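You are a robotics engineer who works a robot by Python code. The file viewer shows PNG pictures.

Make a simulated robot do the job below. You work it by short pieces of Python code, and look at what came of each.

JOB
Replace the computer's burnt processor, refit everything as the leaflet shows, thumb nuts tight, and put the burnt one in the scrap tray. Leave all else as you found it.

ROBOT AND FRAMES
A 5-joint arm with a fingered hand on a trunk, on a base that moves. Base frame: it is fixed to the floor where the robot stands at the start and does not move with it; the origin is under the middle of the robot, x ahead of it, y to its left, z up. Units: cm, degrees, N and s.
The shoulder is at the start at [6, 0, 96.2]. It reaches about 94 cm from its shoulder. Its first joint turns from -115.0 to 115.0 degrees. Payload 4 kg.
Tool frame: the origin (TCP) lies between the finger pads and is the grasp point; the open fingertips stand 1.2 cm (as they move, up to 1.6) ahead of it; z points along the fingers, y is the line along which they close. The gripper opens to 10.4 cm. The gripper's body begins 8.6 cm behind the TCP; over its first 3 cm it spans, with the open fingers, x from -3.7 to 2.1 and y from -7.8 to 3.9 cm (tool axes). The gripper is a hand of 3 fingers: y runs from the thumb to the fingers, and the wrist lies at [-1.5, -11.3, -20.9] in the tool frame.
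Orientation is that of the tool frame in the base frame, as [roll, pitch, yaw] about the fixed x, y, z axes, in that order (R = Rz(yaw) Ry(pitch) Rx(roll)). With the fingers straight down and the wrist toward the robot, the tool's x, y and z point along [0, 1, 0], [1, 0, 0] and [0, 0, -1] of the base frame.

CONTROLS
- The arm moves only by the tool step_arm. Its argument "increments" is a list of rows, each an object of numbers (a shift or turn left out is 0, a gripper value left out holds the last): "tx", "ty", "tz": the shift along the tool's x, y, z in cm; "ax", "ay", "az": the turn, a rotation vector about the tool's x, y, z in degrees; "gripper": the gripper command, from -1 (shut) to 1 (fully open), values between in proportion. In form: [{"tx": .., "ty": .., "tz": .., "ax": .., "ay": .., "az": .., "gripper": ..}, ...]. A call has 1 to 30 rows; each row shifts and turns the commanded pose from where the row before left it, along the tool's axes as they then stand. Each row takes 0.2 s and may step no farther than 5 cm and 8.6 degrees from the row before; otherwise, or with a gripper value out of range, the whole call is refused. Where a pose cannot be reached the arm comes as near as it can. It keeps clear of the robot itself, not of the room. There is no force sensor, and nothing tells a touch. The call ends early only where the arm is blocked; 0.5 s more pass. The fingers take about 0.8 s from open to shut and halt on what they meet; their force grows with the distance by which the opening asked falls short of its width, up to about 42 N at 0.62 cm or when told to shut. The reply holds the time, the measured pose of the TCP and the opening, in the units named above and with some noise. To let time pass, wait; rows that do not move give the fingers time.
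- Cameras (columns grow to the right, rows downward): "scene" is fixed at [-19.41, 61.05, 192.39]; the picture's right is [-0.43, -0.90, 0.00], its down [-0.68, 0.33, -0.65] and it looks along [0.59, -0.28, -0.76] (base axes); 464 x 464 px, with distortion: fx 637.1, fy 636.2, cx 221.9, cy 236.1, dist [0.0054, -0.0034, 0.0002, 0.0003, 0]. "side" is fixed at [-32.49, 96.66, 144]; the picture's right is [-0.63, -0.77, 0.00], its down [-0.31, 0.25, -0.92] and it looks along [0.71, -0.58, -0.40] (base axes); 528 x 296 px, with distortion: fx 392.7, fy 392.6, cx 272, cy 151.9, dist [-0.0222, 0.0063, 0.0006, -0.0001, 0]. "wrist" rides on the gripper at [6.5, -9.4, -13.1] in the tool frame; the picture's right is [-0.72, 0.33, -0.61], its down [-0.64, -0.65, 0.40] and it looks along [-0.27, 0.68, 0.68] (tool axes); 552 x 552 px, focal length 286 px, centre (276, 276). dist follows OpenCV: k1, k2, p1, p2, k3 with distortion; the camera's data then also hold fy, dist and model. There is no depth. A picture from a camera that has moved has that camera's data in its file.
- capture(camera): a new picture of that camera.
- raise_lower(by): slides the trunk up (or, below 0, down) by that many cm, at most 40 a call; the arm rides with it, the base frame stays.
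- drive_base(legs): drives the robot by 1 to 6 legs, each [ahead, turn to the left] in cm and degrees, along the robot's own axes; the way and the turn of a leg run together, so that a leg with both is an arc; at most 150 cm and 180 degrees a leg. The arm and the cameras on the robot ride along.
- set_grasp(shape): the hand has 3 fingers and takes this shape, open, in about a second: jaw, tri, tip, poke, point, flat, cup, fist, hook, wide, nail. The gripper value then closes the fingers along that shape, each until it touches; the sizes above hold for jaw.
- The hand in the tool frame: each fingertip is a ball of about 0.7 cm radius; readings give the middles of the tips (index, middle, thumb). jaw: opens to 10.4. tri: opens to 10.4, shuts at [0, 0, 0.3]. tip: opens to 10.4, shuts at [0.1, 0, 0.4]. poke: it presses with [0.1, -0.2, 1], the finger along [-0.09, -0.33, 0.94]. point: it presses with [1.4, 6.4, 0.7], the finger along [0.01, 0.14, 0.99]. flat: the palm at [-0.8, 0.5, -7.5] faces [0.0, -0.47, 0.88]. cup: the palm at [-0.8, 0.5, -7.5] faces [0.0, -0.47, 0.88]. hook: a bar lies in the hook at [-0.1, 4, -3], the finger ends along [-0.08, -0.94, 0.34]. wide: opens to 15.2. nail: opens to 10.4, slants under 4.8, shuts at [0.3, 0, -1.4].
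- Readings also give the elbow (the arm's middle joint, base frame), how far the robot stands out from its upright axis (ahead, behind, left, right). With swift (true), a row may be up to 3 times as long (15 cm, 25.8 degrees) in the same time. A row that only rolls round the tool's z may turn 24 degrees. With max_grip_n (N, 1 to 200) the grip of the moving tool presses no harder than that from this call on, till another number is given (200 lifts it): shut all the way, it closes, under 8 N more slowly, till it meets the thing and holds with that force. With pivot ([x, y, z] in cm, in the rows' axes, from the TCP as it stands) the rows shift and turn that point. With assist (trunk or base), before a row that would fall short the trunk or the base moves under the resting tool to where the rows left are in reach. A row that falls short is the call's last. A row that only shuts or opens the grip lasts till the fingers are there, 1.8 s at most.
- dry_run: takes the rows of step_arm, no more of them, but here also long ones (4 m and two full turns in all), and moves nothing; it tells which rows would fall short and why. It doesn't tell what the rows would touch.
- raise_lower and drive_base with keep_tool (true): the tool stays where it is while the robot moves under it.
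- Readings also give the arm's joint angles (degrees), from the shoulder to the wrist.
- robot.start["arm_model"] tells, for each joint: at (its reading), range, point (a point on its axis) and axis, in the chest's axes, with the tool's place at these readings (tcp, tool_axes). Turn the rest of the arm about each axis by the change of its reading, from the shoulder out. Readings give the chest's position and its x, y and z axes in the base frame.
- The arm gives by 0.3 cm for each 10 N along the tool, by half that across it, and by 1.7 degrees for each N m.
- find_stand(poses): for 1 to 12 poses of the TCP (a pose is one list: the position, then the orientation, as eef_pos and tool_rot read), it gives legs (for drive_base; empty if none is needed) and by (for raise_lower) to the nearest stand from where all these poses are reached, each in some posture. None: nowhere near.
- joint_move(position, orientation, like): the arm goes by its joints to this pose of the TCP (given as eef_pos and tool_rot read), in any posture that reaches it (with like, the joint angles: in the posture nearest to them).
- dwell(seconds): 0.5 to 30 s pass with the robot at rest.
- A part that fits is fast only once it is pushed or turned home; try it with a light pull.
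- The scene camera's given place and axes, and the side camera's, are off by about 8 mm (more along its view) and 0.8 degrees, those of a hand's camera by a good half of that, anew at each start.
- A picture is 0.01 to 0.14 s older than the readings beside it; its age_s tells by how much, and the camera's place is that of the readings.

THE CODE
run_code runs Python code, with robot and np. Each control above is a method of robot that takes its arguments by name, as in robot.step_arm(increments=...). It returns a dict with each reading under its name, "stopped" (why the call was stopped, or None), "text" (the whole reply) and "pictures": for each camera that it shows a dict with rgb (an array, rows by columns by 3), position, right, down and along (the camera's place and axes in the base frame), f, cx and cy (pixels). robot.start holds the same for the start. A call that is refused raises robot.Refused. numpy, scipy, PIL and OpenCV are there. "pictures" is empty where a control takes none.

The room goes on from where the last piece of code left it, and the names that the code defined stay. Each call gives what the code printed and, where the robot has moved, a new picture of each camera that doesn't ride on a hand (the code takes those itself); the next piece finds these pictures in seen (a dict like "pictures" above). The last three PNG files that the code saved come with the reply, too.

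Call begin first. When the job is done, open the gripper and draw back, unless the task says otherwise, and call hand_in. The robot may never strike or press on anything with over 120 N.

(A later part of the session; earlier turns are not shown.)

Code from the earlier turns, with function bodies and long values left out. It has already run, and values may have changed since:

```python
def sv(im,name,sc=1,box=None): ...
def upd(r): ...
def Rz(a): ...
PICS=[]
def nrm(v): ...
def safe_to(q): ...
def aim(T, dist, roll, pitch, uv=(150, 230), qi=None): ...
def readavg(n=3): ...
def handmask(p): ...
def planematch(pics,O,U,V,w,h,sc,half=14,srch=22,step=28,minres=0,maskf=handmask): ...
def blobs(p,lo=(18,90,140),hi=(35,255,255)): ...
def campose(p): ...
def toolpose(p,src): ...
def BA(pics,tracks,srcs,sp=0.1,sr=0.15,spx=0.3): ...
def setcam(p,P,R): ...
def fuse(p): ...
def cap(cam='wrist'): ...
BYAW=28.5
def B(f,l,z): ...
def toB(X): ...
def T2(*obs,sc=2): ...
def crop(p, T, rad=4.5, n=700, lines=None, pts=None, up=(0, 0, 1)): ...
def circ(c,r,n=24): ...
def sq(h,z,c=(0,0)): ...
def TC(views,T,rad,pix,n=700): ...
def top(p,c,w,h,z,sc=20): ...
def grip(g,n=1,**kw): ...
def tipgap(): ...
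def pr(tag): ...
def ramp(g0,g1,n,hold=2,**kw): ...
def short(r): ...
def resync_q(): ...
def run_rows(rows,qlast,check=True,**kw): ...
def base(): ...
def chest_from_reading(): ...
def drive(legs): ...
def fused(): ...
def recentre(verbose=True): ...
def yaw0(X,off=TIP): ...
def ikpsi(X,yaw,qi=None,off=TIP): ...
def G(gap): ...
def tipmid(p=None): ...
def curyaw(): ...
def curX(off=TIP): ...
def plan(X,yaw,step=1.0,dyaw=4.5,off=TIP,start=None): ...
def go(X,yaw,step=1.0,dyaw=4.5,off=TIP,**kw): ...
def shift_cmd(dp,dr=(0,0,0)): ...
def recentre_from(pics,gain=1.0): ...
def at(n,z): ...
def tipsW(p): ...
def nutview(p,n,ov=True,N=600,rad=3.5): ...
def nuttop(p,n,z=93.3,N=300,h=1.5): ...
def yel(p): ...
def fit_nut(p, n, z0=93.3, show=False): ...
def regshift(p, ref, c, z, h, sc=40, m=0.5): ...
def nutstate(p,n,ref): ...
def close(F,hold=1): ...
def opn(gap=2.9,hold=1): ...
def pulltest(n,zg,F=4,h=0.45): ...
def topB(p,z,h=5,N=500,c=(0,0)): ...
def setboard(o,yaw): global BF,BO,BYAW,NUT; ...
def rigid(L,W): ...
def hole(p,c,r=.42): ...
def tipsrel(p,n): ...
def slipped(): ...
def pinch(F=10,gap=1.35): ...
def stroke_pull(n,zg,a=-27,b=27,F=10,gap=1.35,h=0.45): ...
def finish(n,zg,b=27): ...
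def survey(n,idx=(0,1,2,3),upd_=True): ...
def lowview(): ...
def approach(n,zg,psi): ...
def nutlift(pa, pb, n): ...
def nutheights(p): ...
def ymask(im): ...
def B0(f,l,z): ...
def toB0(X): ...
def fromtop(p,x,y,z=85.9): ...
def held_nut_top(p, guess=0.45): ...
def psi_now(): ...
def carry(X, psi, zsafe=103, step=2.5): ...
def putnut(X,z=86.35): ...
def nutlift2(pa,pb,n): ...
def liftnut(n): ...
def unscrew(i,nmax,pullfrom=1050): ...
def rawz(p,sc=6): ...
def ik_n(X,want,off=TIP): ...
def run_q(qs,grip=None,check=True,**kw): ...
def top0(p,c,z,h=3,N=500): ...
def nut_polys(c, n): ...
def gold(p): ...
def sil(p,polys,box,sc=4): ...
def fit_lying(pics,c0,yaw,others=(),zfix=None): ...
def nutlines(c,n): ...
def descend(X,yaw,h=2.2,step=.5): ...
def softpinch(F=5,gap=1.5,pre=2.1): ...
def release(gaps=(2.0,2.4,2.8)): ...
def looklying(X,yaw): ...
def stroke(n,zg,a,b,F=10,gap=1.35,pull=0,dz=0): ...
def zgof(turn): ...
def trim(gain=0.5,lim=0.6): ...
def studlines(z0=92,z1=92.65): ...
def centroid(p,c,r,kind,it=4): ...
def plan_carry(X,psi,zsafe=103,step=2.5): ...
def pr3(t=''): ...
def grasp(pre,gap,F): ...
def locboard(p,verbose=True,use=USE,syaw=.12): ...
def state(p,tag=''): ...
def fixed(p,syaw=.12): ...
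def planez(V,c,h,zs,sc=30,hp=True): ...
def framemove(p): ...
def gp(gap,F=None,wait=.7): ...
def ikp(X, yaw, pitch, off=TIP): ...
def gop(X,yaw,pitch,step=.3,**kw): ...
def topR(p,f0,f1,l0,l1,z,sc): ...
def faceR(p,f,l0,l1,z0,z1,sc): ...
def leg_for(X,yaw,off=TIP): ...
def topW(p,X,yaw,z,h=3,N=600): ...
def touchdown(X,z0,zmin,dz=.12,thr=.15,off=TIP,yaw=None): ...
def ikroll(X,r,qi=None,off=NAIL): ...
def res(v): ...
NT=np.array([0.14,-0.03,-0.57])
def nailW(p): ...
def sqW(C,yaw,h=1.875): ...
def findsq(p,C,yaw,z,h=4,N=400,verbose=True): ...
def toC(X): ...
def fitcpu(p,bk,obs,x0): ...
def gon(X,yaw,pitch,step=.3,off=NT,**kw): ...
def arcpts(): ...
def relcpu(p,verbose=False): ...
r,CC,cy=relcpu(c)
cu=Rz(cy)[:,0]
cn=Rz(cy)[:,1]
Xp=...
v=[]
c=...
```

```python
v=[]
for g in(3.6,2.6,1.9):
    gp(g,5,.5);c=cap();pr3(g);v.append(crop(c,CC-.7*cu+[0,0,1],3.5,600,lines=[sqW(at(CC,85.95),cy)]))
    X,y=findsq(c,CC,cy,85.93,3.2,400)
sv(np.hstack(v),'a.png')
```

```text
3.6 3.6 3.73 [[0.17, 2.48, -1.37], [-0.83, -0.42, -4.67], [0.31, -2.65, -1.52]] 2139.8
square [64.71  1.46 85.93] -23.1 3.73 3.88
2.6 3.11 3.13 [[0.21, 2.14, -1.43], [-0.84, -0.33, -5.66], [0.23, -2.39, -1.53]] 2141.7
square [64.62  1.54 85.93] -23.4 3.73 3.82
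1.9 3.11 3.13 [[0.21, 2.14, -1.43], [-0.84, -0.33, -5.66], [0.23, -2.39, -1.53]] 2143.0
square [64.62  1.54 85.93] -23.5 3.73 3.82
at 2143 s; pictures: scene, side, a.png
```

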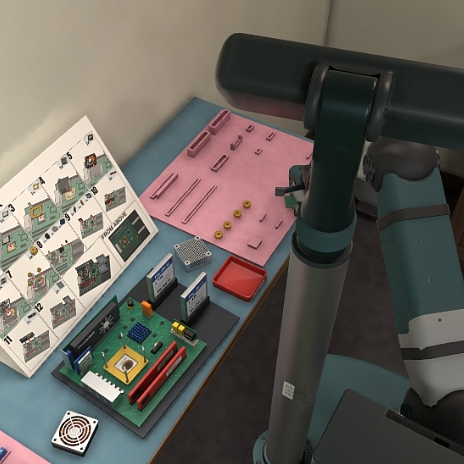

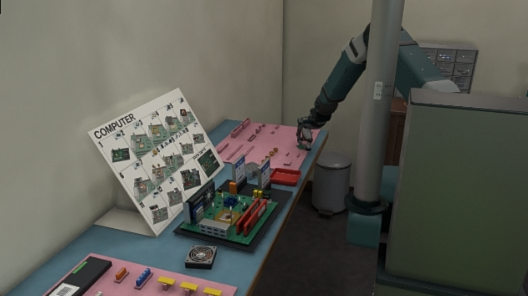

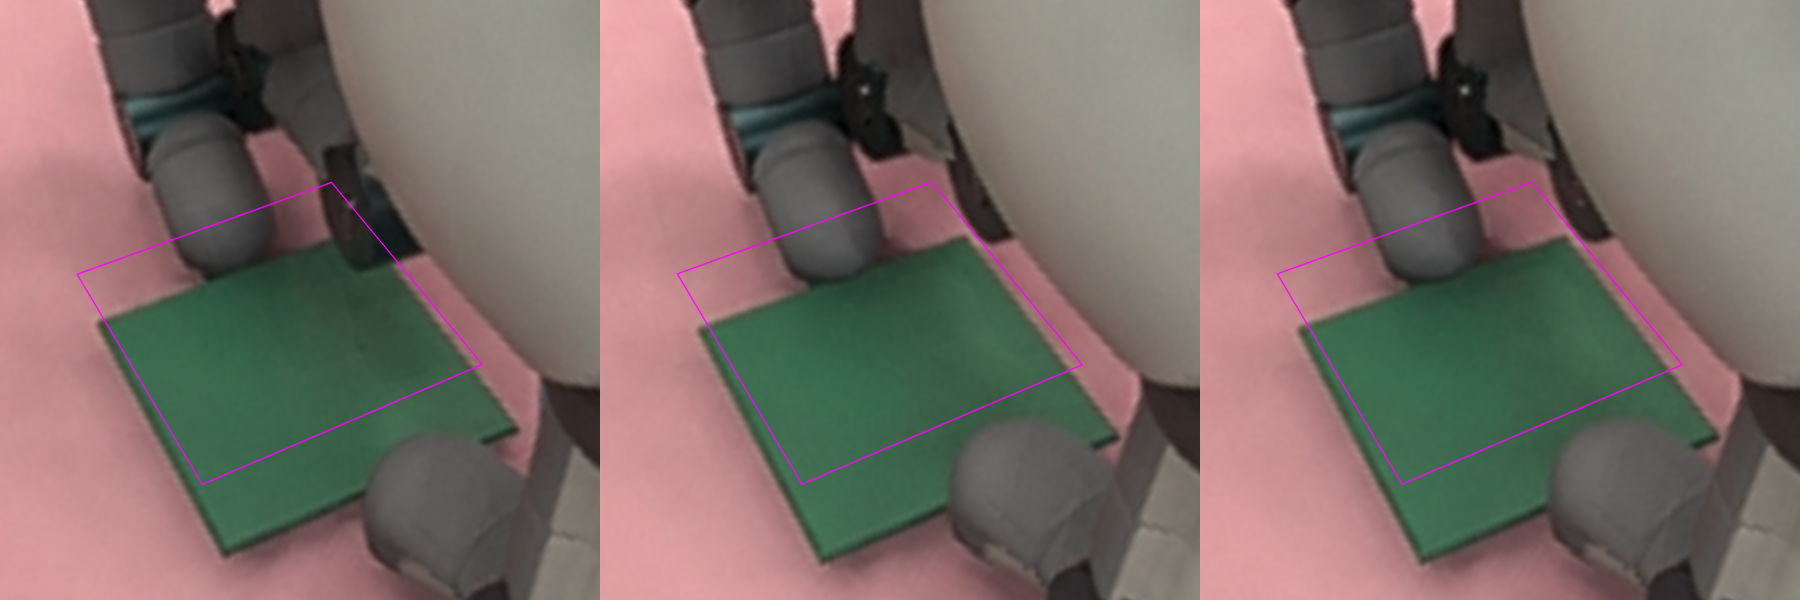

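```python
gp(4.2,8);go(at(curX(NT),86.8),cy,off=NT);gp(3.3,10);pr3()
c=cap();r,CC,cy=relcpu(c);cu=Rz(cy)[:,0];cn=Rz(cy)[:,1]
tg=-1.2+(3.14-2.38);IN=NT+[0,2.05,0];pt=2.5
Xp=CC+(tg+2.08)*cu
for z in(86.6,86.35,86.25,86.17):
    gon(at(Xp,z),cy,pt,off=IN);c=cap();r,_,_=relcpu(c);print(r,c['tips'][0]);Xp=Xp+.6*(tg-r[0])*cu-.6*r[1]*cn
v=[]
for du,z in((0,85.92),(.04,85.82),(.06,85.76)):
    gon(at(Xp+du*cu,z),cy,pt,off=IN);c=cap();print(relcpu(c)[0],toC(nailW(c)));v.append(crop(c,CC+[0,0,.8],3.5,600,lines=[sqW(at(CC,85.95),cy)],pts=arcpts()))
sv(np.hstack(v),'a.png')
```

```text
3.42 3.53 [[0.1, 2.41, -1.38], [-0.97, -0.42, -4.74], [0.2, -2.52, -1.46]] 2148.2
[-0.41 -0.01 86.49] [ 0.1   2.41 -1.38]
[-0.27 -0.04 86.21] [ 0.1   2.41 -1.38]
[-0.54  0.06 86.26] [ 0.1   2.41 -1.38]
[-0.47 -0.04 86.09] [ 0.1   2.41 -1.38]
[-0.39 -0.02 85.87] [-0.36  0.   85.87]
[-0.39 -0.   85.87] [-0.31  0.01 85.87]
[-0.4   0.01 85.86] [-0.32  0.   85.86]
at 2152 s; pictures: scene, side, a.png
```

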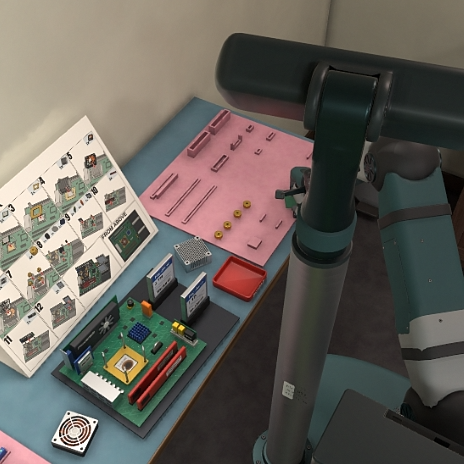

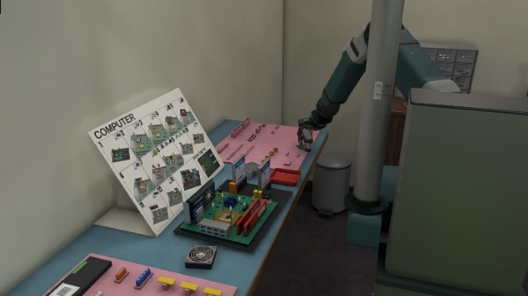

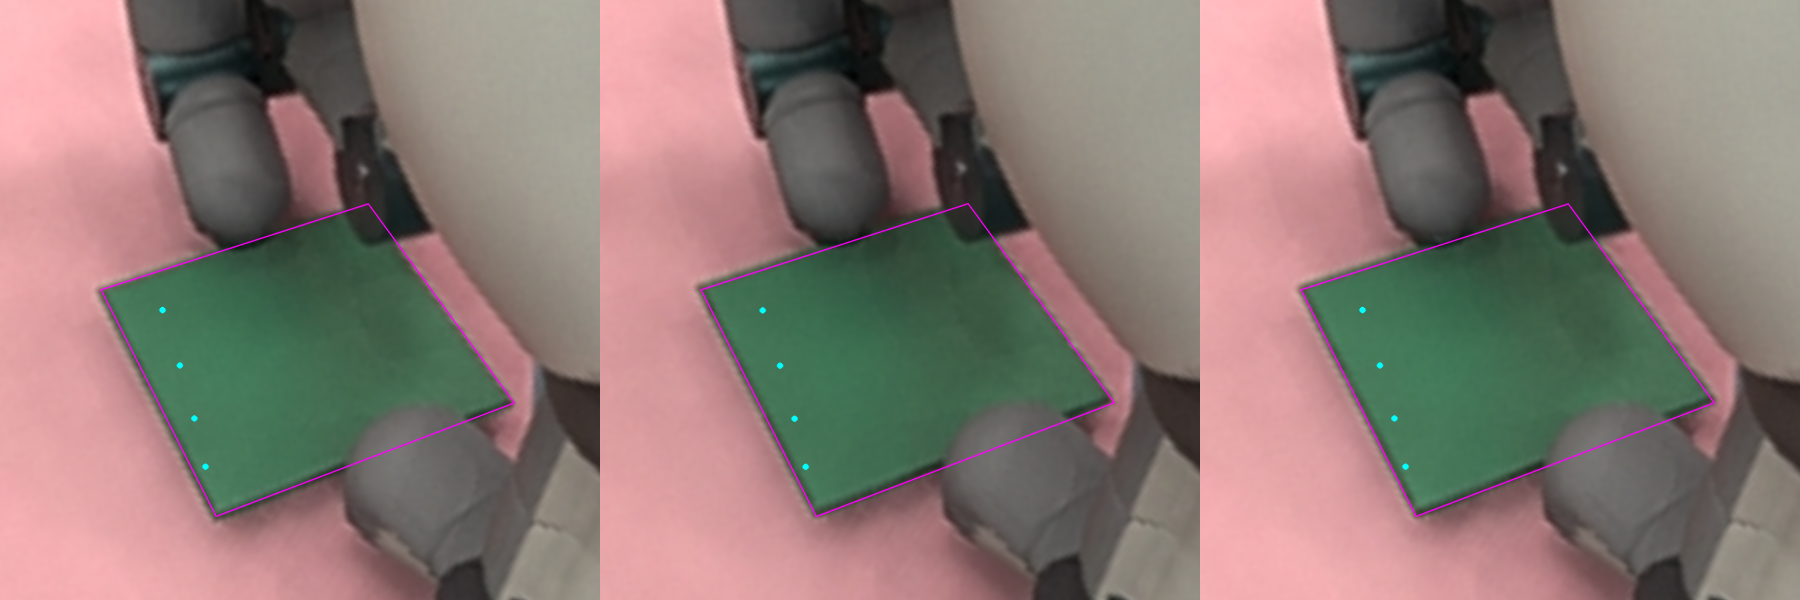

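```python
pt=0;Xp=CC+(tg+2.05)*cu
for z in(86.45,86.25,86.15):
    gon(at(Xp,z),cy,pt,off=IN);c=cap();r,_,_=relcpu(c);print(r,c['tips'][0]);Xp=Xp+.6*(tg-r[0])*cu-.6*r[1]*cn
v=[]
for du,z in((0,85.92),(.04,85.82),(.06,85.76)):
    gon(at(Xp+du*cu,z),cy,pt,off=IN);c=cap();print(relcpu(c)[0],toC(nailW(c)));v.append(crop(c,CC+[0,0,.8],3.5,600,lines=[sqW(at(CC,85.95),cy)],pts=arcpts()))
sv(np.hstack(v),'a.png')
```

```text
[-0.47 -0.04 86.48] [ 0.21  2.39 -1.28]
[-0.37 -0.02 86.22] [ 0.21  2.39 -1.28]
[-0.34 -0.05 86.12] [ 0.21  2.39 -1.28]
[-0.45  0.01 86.03] [-0.44  0.01 86.03]
[-0.44 -0.05 85.89] [-0.46 -0.05 85.89]
[-0.46 -0.01 85.93] [-0.39 -0.05 85.93]
at 2156 s; pictures: scene, side, a.png
```

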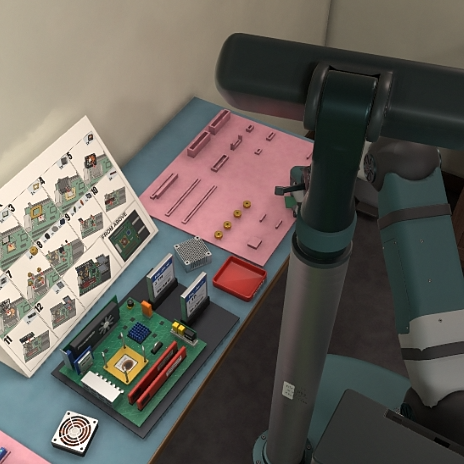

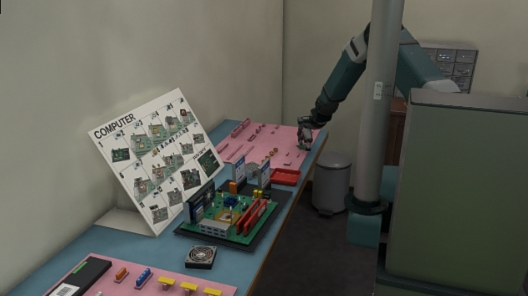

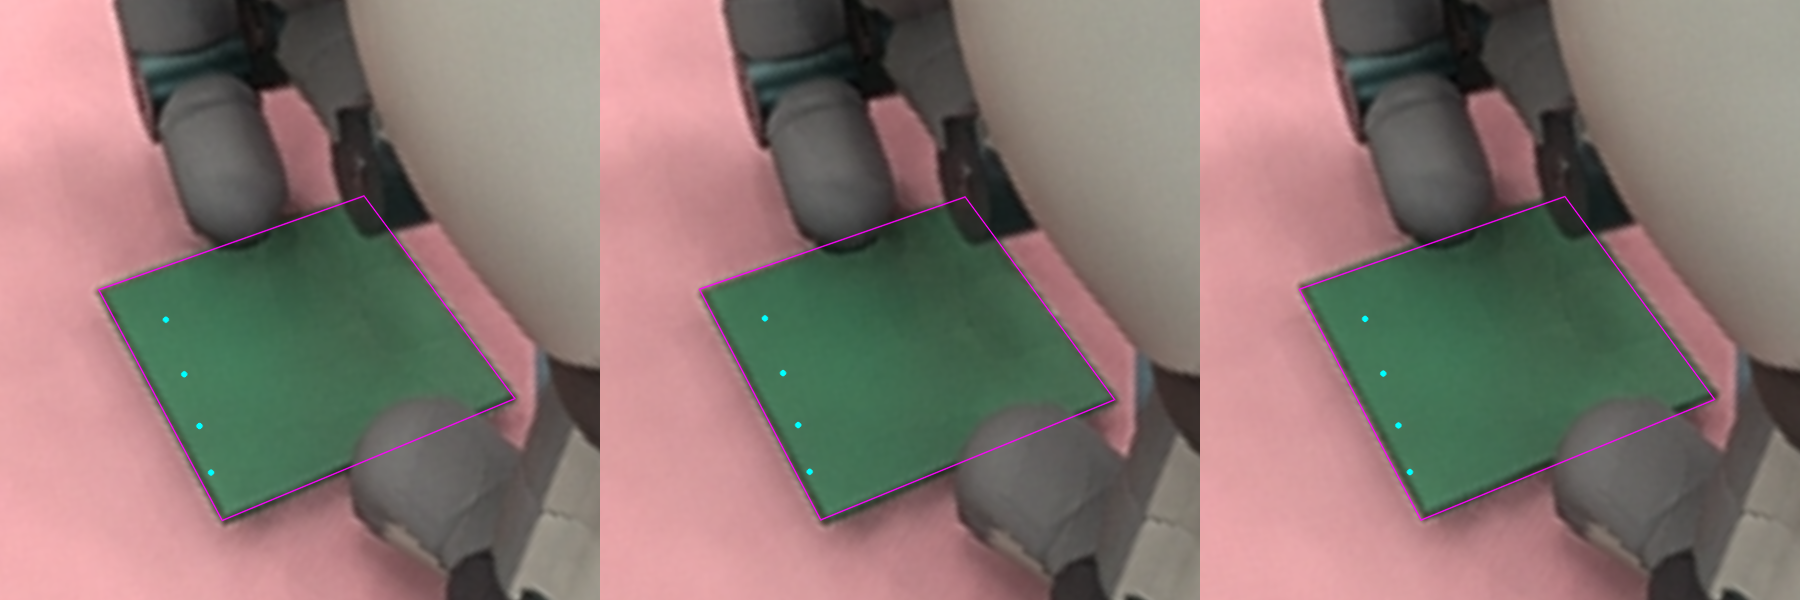

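```python
v=[]
for du,z in((.12,85.84),(.18,85.8),(.22,85.76)):
    gon(at(Xp+du*cu,z),cy,pt,off=IN);c=cap();r=relcpu(c)[0];print(r,toC(nailW(c)));v.append(crop(c,CC+[0,0,.8],3.5,600,lines=[sqW(at(CC,85.95),cy)],pts=arcpts()))
    if r[0]<-.75:break
sv(np.hstack(v),'a.png')
```

```text
[-0.75  0.28 85.86] [-0.28 -0.   85.86]
[-1.16  0.44 85.84] [-0.28  0.01 85.84]
at 2157 s; pictures: scene, side, a.png
```

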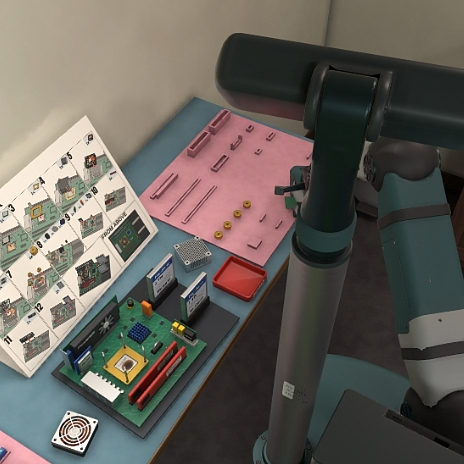

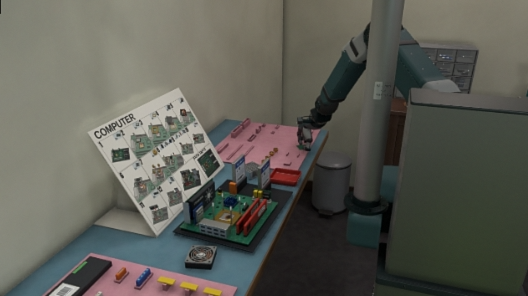

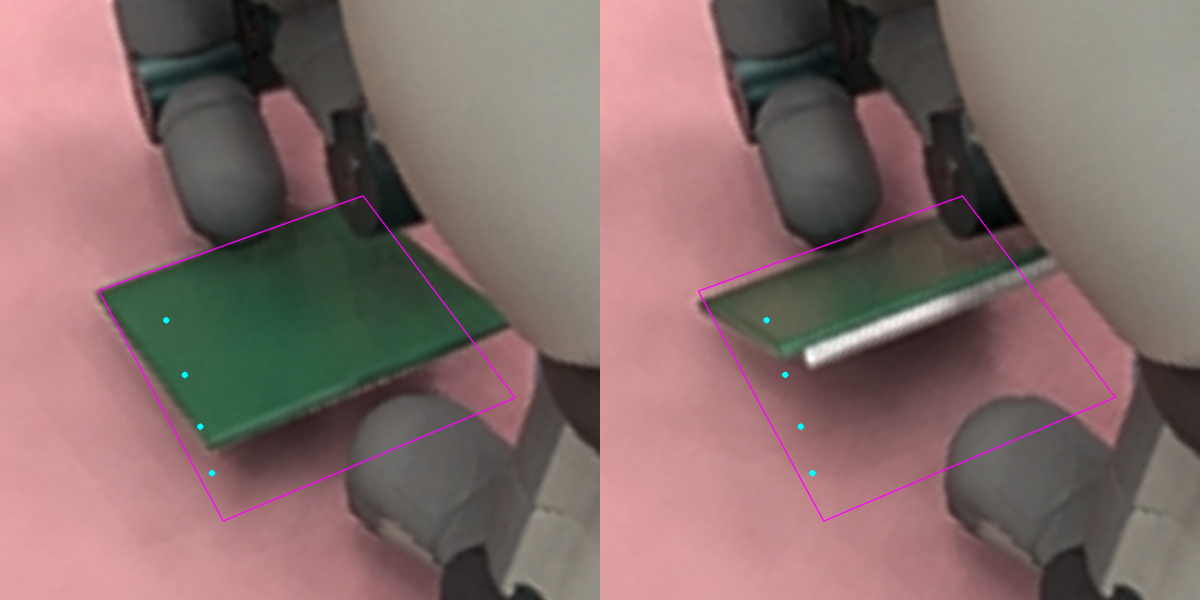

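```python
gp(2.0,10,.5);c=cap();pr3()
sv(np.hstack([crop(c,CC+[0,0,.8],3.5,600,lines=[sqW(at(CC,85.95),cy)],pts=arcpts())]),'a.png')
```

```text
3.22 3.26 [[0.19, 2.29, -1.36], [-0.91, -0.14, -5.82], [0.26, -2.37, -1.49]] 2159.3
at 2159 s; pictures: scene, side, a.png
```

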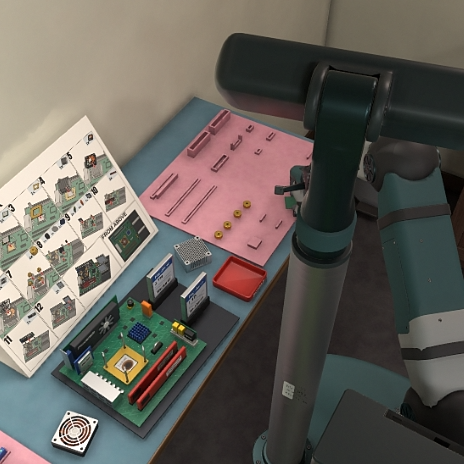

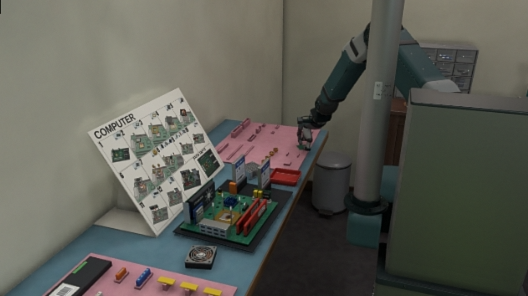

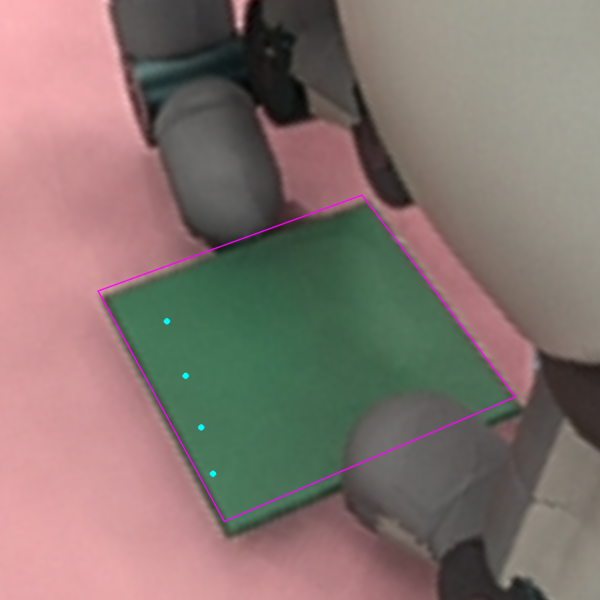

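```python
X=curX(NT);go(X+[0,0,.7],cy,step=.8,off=NT);c=cap();pr3();print(relcpu(c)[0])
sv(np.hstack([crop(c,CC+[0,0,.8],3.5,600,lines=[sqW(at(CC,85.95),cy)],pts=arcpts())]),'a.png')
```

```text
3.21 3.26 [[0.19, 2.29, -1.36], [-0.91, -0.14, -5.82], [0.26, -2.37, -1.49]] 2159.9
[-0.58  0.25 86.54]
at 2160 s; pictures: scene, side, a.png
```

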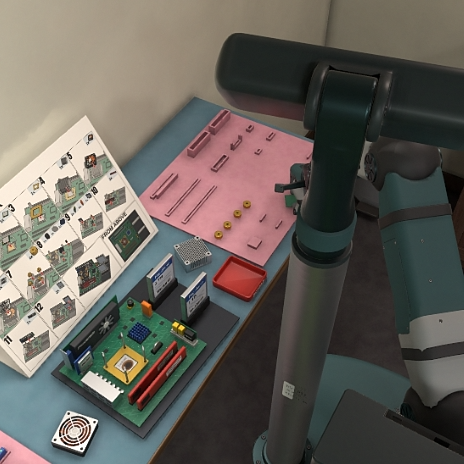

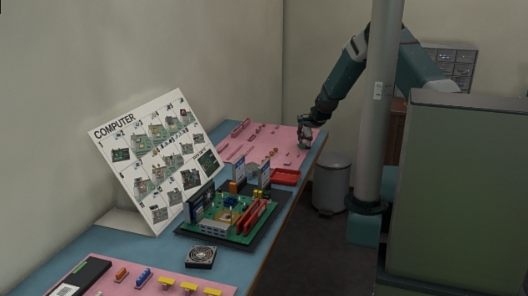

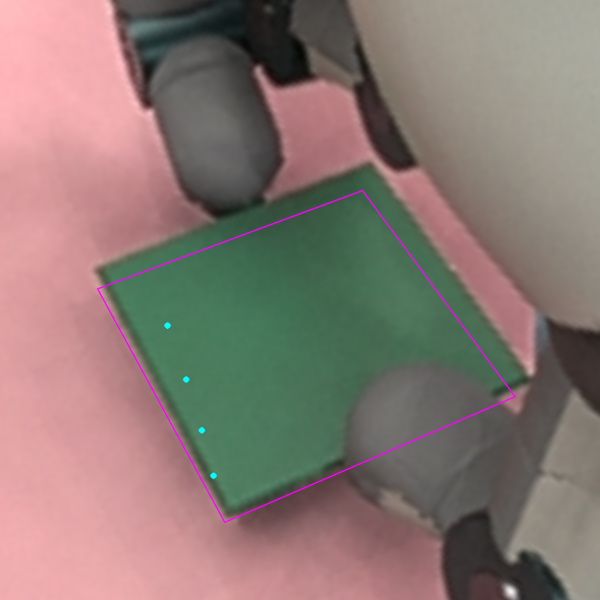

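```python
X=curX(NT)+Rz(BYAW)@[1.0,0,0];cy=yaw0(X,NT);go(X,cy,step=.5,off=NT);pr3();go(at(X,85.86),cy,step=.3,off=NT);gp(4.2,8);go(at(X,86.8),cy,off=NT);gp(3.3,12)
CC=at(X,85.93);c=cap();r,CC,cy=relcpu(c);cu=Rz(cy)[:,0];cn=Rz(cy)[:,1];print(r,cy)
def tiddly(tg=-.42):
    Xp=CC+(tg+2.05)*cu
    for z in(86.5,86.25,86.15):
        gon(at(Xp,z),cy,0,off=IN);c=cap();r,_,_=relcpu(c);print(r,c['tips'][0]);Xp=Xp+.6*(tg-r[0])*cu-.6*r[1]*cn
    v=[];ok=False
    for du,z in((0,85.92),(.03,85.83),(.07,85.78),(.11,85.77),(.15,85.76),(.19,85.76)):
        gon(at(Xp+du*cu,z),cy,0,off=IN);c=cap();r=relcpu(c)[0];v.append(c)
        if r[0]<-.7: ok=True;upd(robot.step_arm(increments=[{'gripper':G(1.9)},{},{}]));break
        print(r)
        if r[0]>-.1: break
    pr3(ok);v.append(cap());return v
v=tiddly()
sv(np.hstack([crop(c,CC+[0,0,.8],3.5,600,lines=[sqW(at(CC,85.95),cy)],pts=arcpts()) for c in v[-3:]]),'a.png')
```

```text
3.21 3.26 [[0.19, 2.29, -1.36], [-0.91, -0.14, -5.82], [0.26, -2.37, -1.49]] 2161.0
[-0.13  0.   86.78] -15.978682571425349
[-0.39 -0.02 86.58] [ 0.16  2.34 -1.4 ]
[-0.43  0.02 86.28] [ 0.16  2.34 -1.4 ]
[-0.47  0.03 86.3 ] [ 0.16  2.34 -1.4 ]
[-0.33 -0.1  85.97]
[-0.33 -0.06 85.91]
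True 1.92 1.9 [[0.35, 1.63, -1.51], [-0.93, -0.37, -4.79], [0.29, -1.67, -1.59]] 2172.6
at 2173 s; pictures: scene, side, a.png
```

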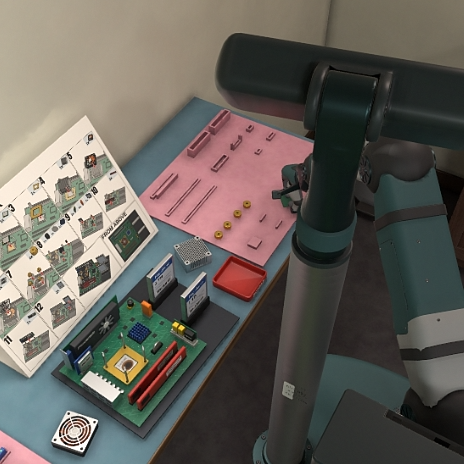

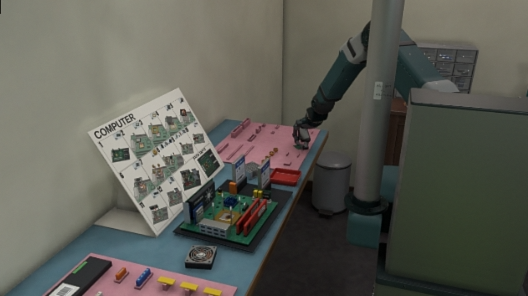

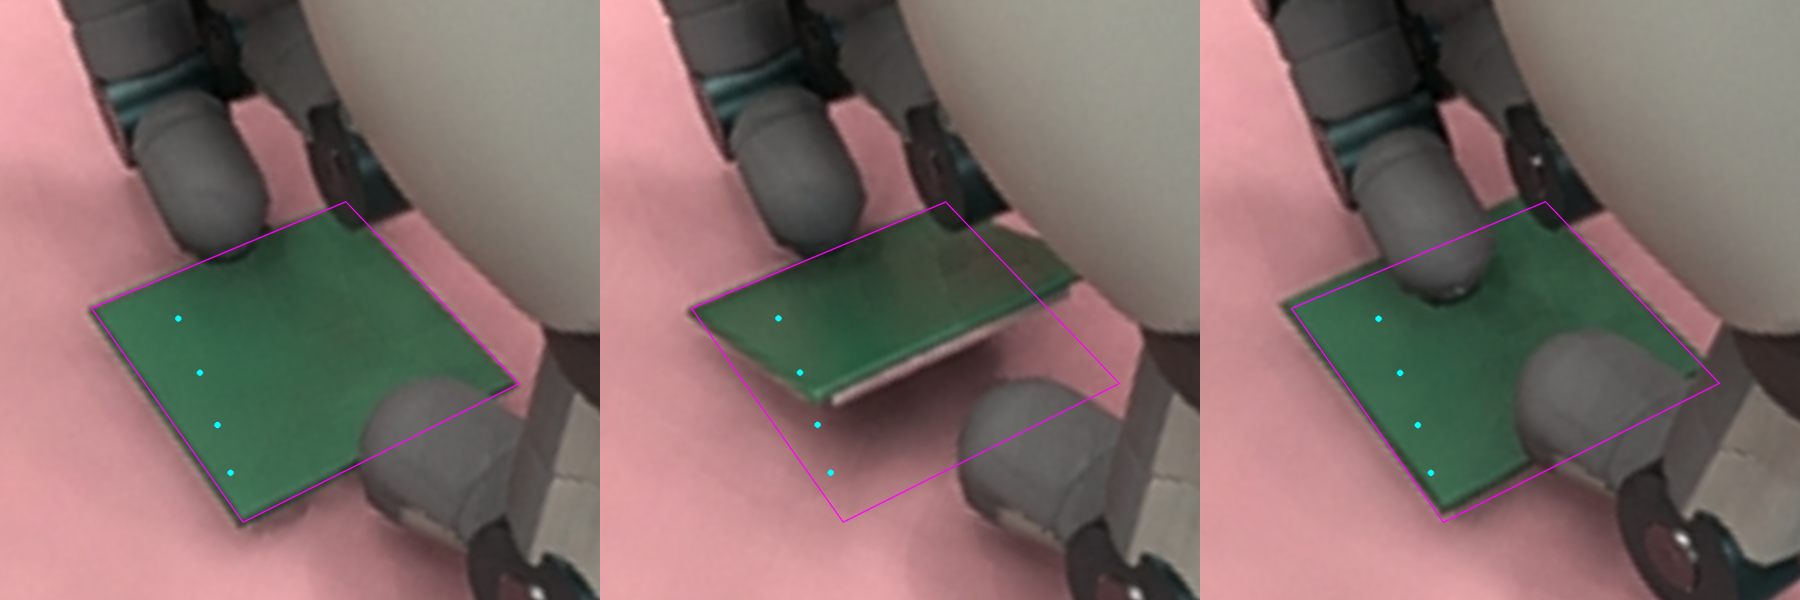

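```python
go(at(curX(NT),86.8),cy,off=NT);gp(4.2,10)
def edgepinch(z=85.8,off_n=0):
    global CC,cy,cu,cn
    c=cap();r,CC,cy=relcpu(c);cu=Rz(cy)[:,0];cn=Rz(cy)[:,1];Xp=CC-.2*cu+off_n*cn
    for zz in(86.5,86.15):
        go(at(Xp,zz),cy,off=NT);c=cap();r,_,_=relcpu(c);Xp=Xp+.6*(-.2-r[0])*cu+.6*(off_n-r[1])*cn
    go(at(Xp,z),cy,off=NT);c=cap();print(relcpu(c)[0])
    gp(2.0,10,.5);pr3('shut');b=cap();print(nailW(b))
    if tipgap()<3:return False
    go(at(Xp,z+.75),cy,step=.8,off=NT);upd(robot.dwell(seconds=.5));pr3('lift');return tipgap()>3
ok=edgepinch();c=cap()
go(at(curX(NT),88.2),cy,step=.8,off=NT);d=cap();pr3()
PAD=B0(-3.4,-38.9,86.15)
sv(np.hstack([crop(c,CC+[0,0,.8],3.5,600),topW(d,PAD,33,86.15,4,600)]),'a.png')
```

```text
[-0.31  0.03 85.86]
shut 3.14 3.38 [[0.2, 2.31, -1.21], [-0.88, -0.3, -5.75], [0.19, -2.47, -1.56]] 2179.4
[65.17  2.22 85.83]
lift 3.1 3.46 [[0.2, 2.31, -1.21], [-0.88, -0.3, -5.75], [0.21, -2.55, -1.46]] 2180.4
 3.1 3.46 [[0.2, 2.31, -1.21], [-0.88, -0.3, -5.75], [0.21, -2.55, -1.46]] 2181.4
at 2181 s; pictures: scene, side, a.png
```

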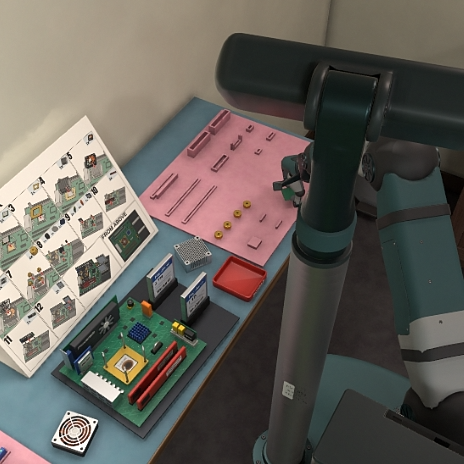

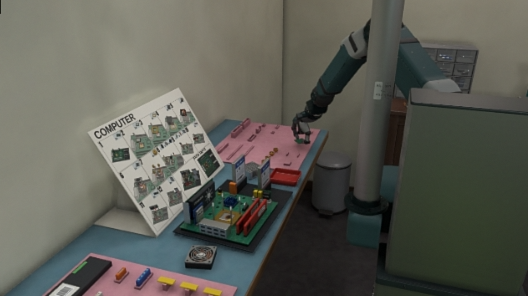

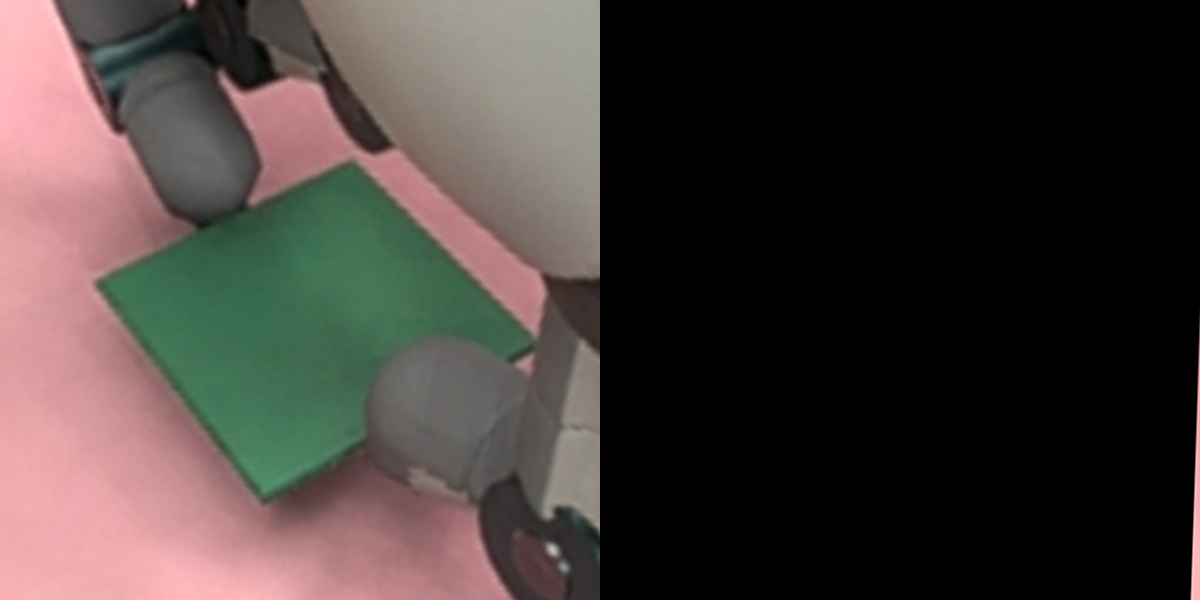

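```python
X=B0(-3.4,-43,87.9);go(X,yaw0(X,NT),step=.9,off=NT);d=cap();pr3()
sv(np.hstack([crop(d,curX(NT),3.5,600),topW(d,PAD,33,86.15,3,600)]),'a.png')
```

```text
3.1 3.46 [[0.2, 2.31, -1.21], [-0.88, -0.3, -5.75], [0.21, -2.55, -1.46]] 2184.5
at 2184 s; pictures: scene, side, a.png
```

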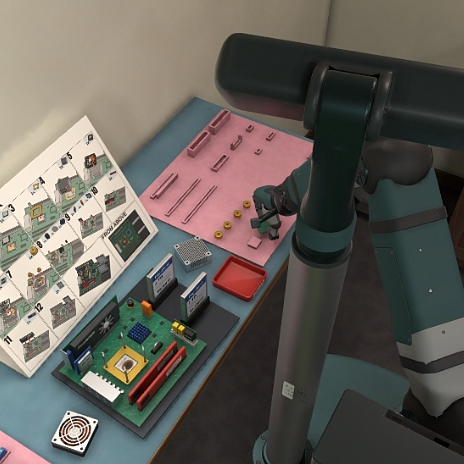

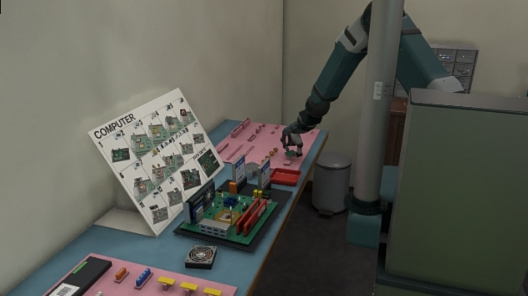

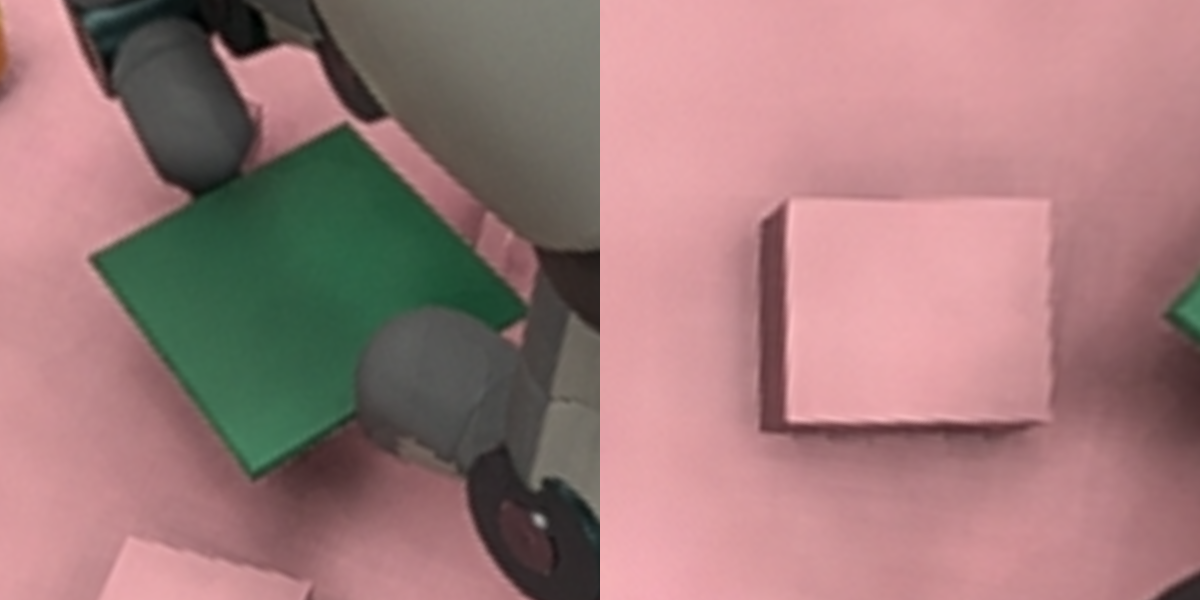

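```python
PAD=PAD+Rz(33)@[-.1,-.19,0]
y=yaw0(PAD,NT);X=PAD-.1*Rz(y)[:,0]
go(at(X,87.6),y,step=.8,off=NT);trim(.5);go(at(X,86.9),y,step=.4,off=NT);go(at(X,86.48),y,step=.2,off=NT);a=cap();print(nailW(a));pr3()
gp(4.5,10,.5);go(at(X,91),y,step=1,off=NT);upd(robot.set_grasp(shape='tip'));gp(4.6,6)
go(at(X,91)-2.5*Rz(y)[:,1],y,step=1);b,_=trim(.6,1);X1,y1=findsq(b,PAD,y,86.6);go(curX(),y+25);c=cap();X2,y2=findsq(c,PAD,y,86.6);go(curX(),y-25);d=cap();X3,y3=findsq(d,PAD,y,86.6);go(curX(),y)
sv(np.hstack([crop(a,PAD+[0,0,.8],3.5,600),crop(b,PAD+[0,0,.8],3.5,600),crop(c,PAD+[0,0,.8],3.5,600)]),'a.png');print(y,PAD)
```

```text
[57.5  15.28 86.64]
 3.1 3.38 [[0.2, 2.31, -1.21], [-0.88, -0.3, -5.75], [0.17, -2.47, -1.5]] 2187.4
square [57.46 15.16 86.6 ] -5.0 3.77 3.81
square [57.54 15.26 86.6 ] -4.3 3.82 3.78
square [57.39 15.18 86.6 ] -4.3 3.78 3.76
-4.2579946938514235 [57.62 15.24 86.15]
at 2201 s; pictures: scene, side, a.png
```

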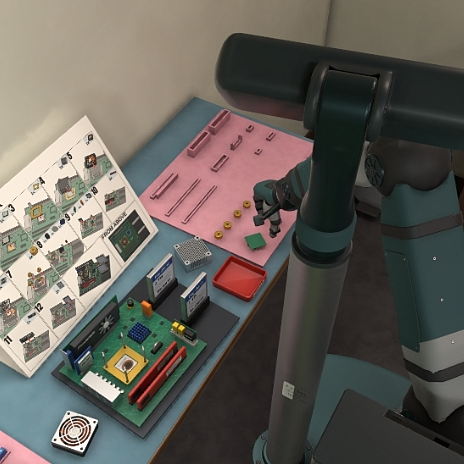

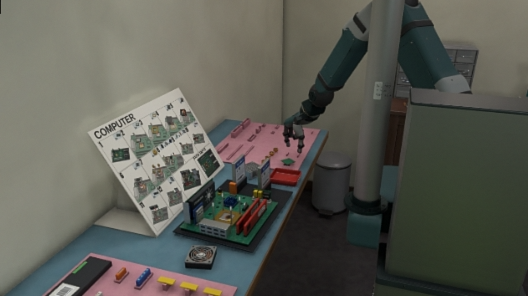

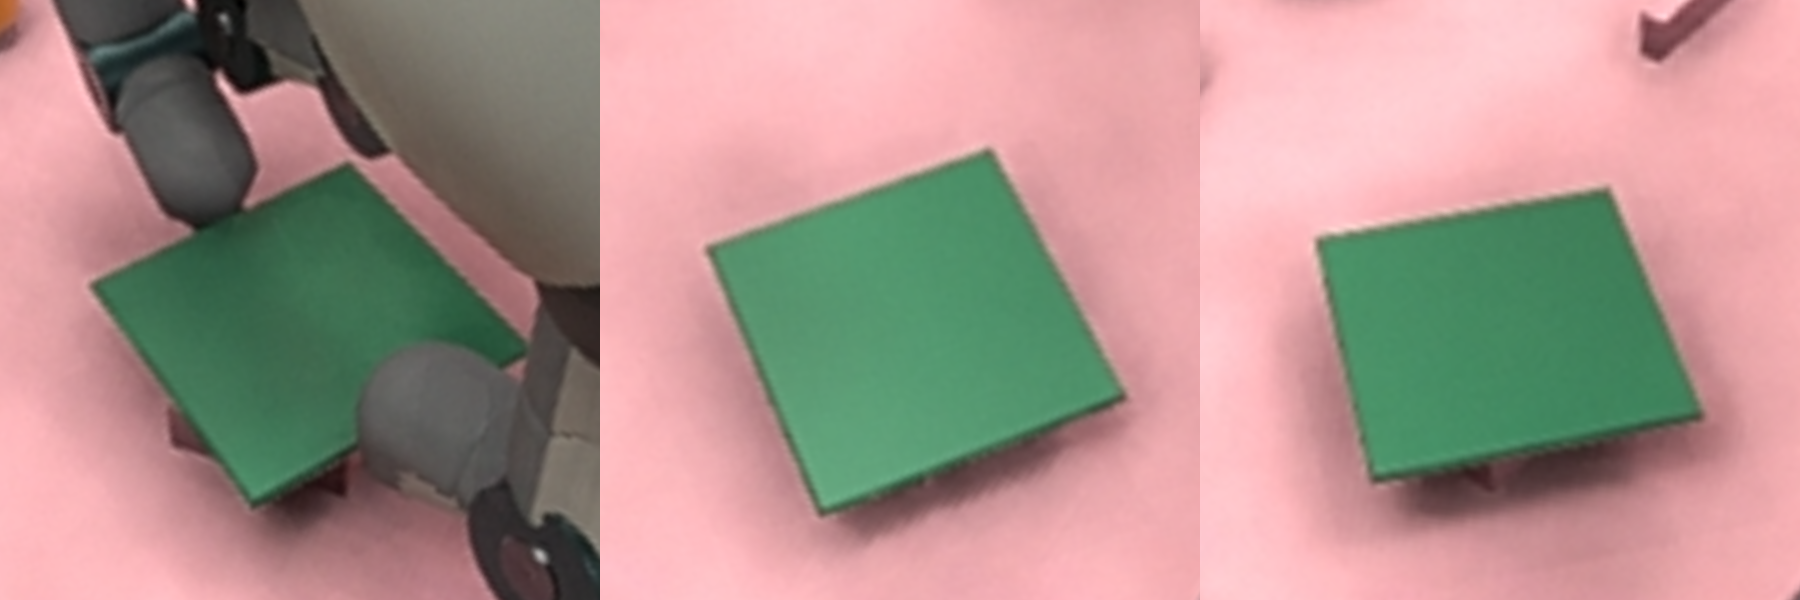

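```python
X1,y1=findsq(b,PAD,y,86.72);X2,y2=findsq(c,PAD,y,86.72);X3,y3=findsq(d,PAD,y,86.72)
CC=(X1+X2+X3)/3;cy=(y1+y2+y3)/3;PAD=at(PAD,86.3)
go(at(CC,89),cy,step=1);trim(.5);go(at(CC,87.4),cy,step=.5);trim(.5);go(at(CC,86.65),cy,step=.25);a=cap();print(tipsW(a)[::2],CC)
gp(3.0,5,.6);pr3();b=cap();print(tipsW(b)[::2])
go(at(CC,87.3),cy,step=.35);c=cap();pr3()
sv(np.hstack([crop(p,CC+[0,0,.3],3.5,600,pts=tipsW(p)[::2]) for p in(a,b,c)]),'a.png')
```

```text
square [57.4  15.19 86.72] -5.0 3.75 3.78
square [57.43 15.29 86.72] -4.3 3.8 3.74
square [57.34 15.21 86.72] -4.9 3.73 3.76
[array([60.43, 15.02, 86.67]), array([54.2 , 15.56, 86.63])] [57.39 15.23 86.72]
 2.96 2.62 [[0.04, 2.04, 0.46], [-0.87, -0.36, -5.41], [-0.04, -1.98, 0.21]] 2207.2
[array([59.45, 15.22, 86.55]), array([55.44, 15.45, 86.79])]
 2.9 2.78 [[0.04, 2.04, 0.46], [-0.89, -0.4, -4.98], [-0.1, -2.14, 0.2]] 2208.1
at 2208 s; pictures: scene, side, a.png
```

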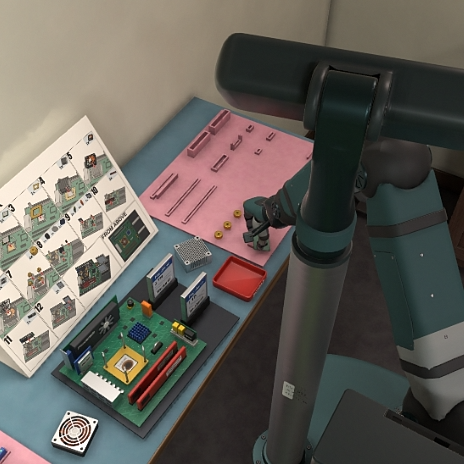

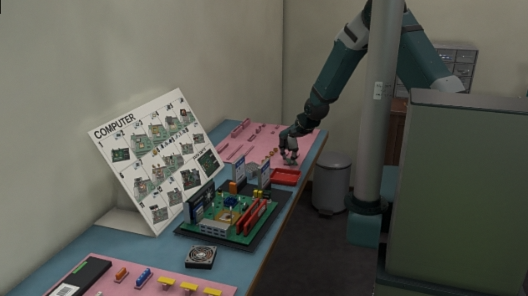

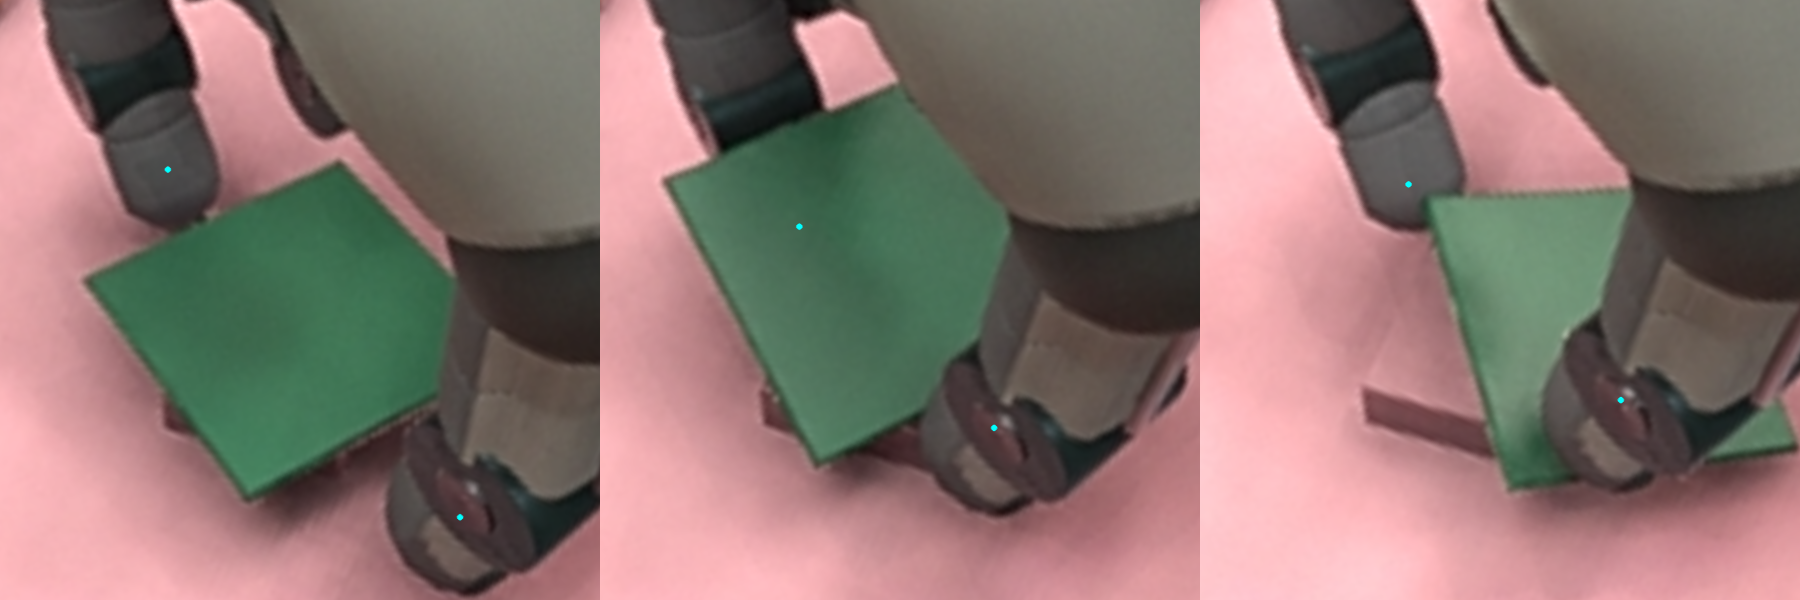

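```python
go(at(CC,92),cy,step=1);gp(4.6,5)
go(at(CC,92)-3.5*Rz(cy)[:,1],cy,step=1);b=cap();go(curX(),cy+25);c=cap();go(curX(),cy-28);d=cap();go(curX(),cy)
sv(np.hstack([crop(p,PAD+[-.7,-.7,0],4,600) for p in(b,c,d)]),'a.png')
```

```text
at 2219 s; pictures: scene, side, a.png
```

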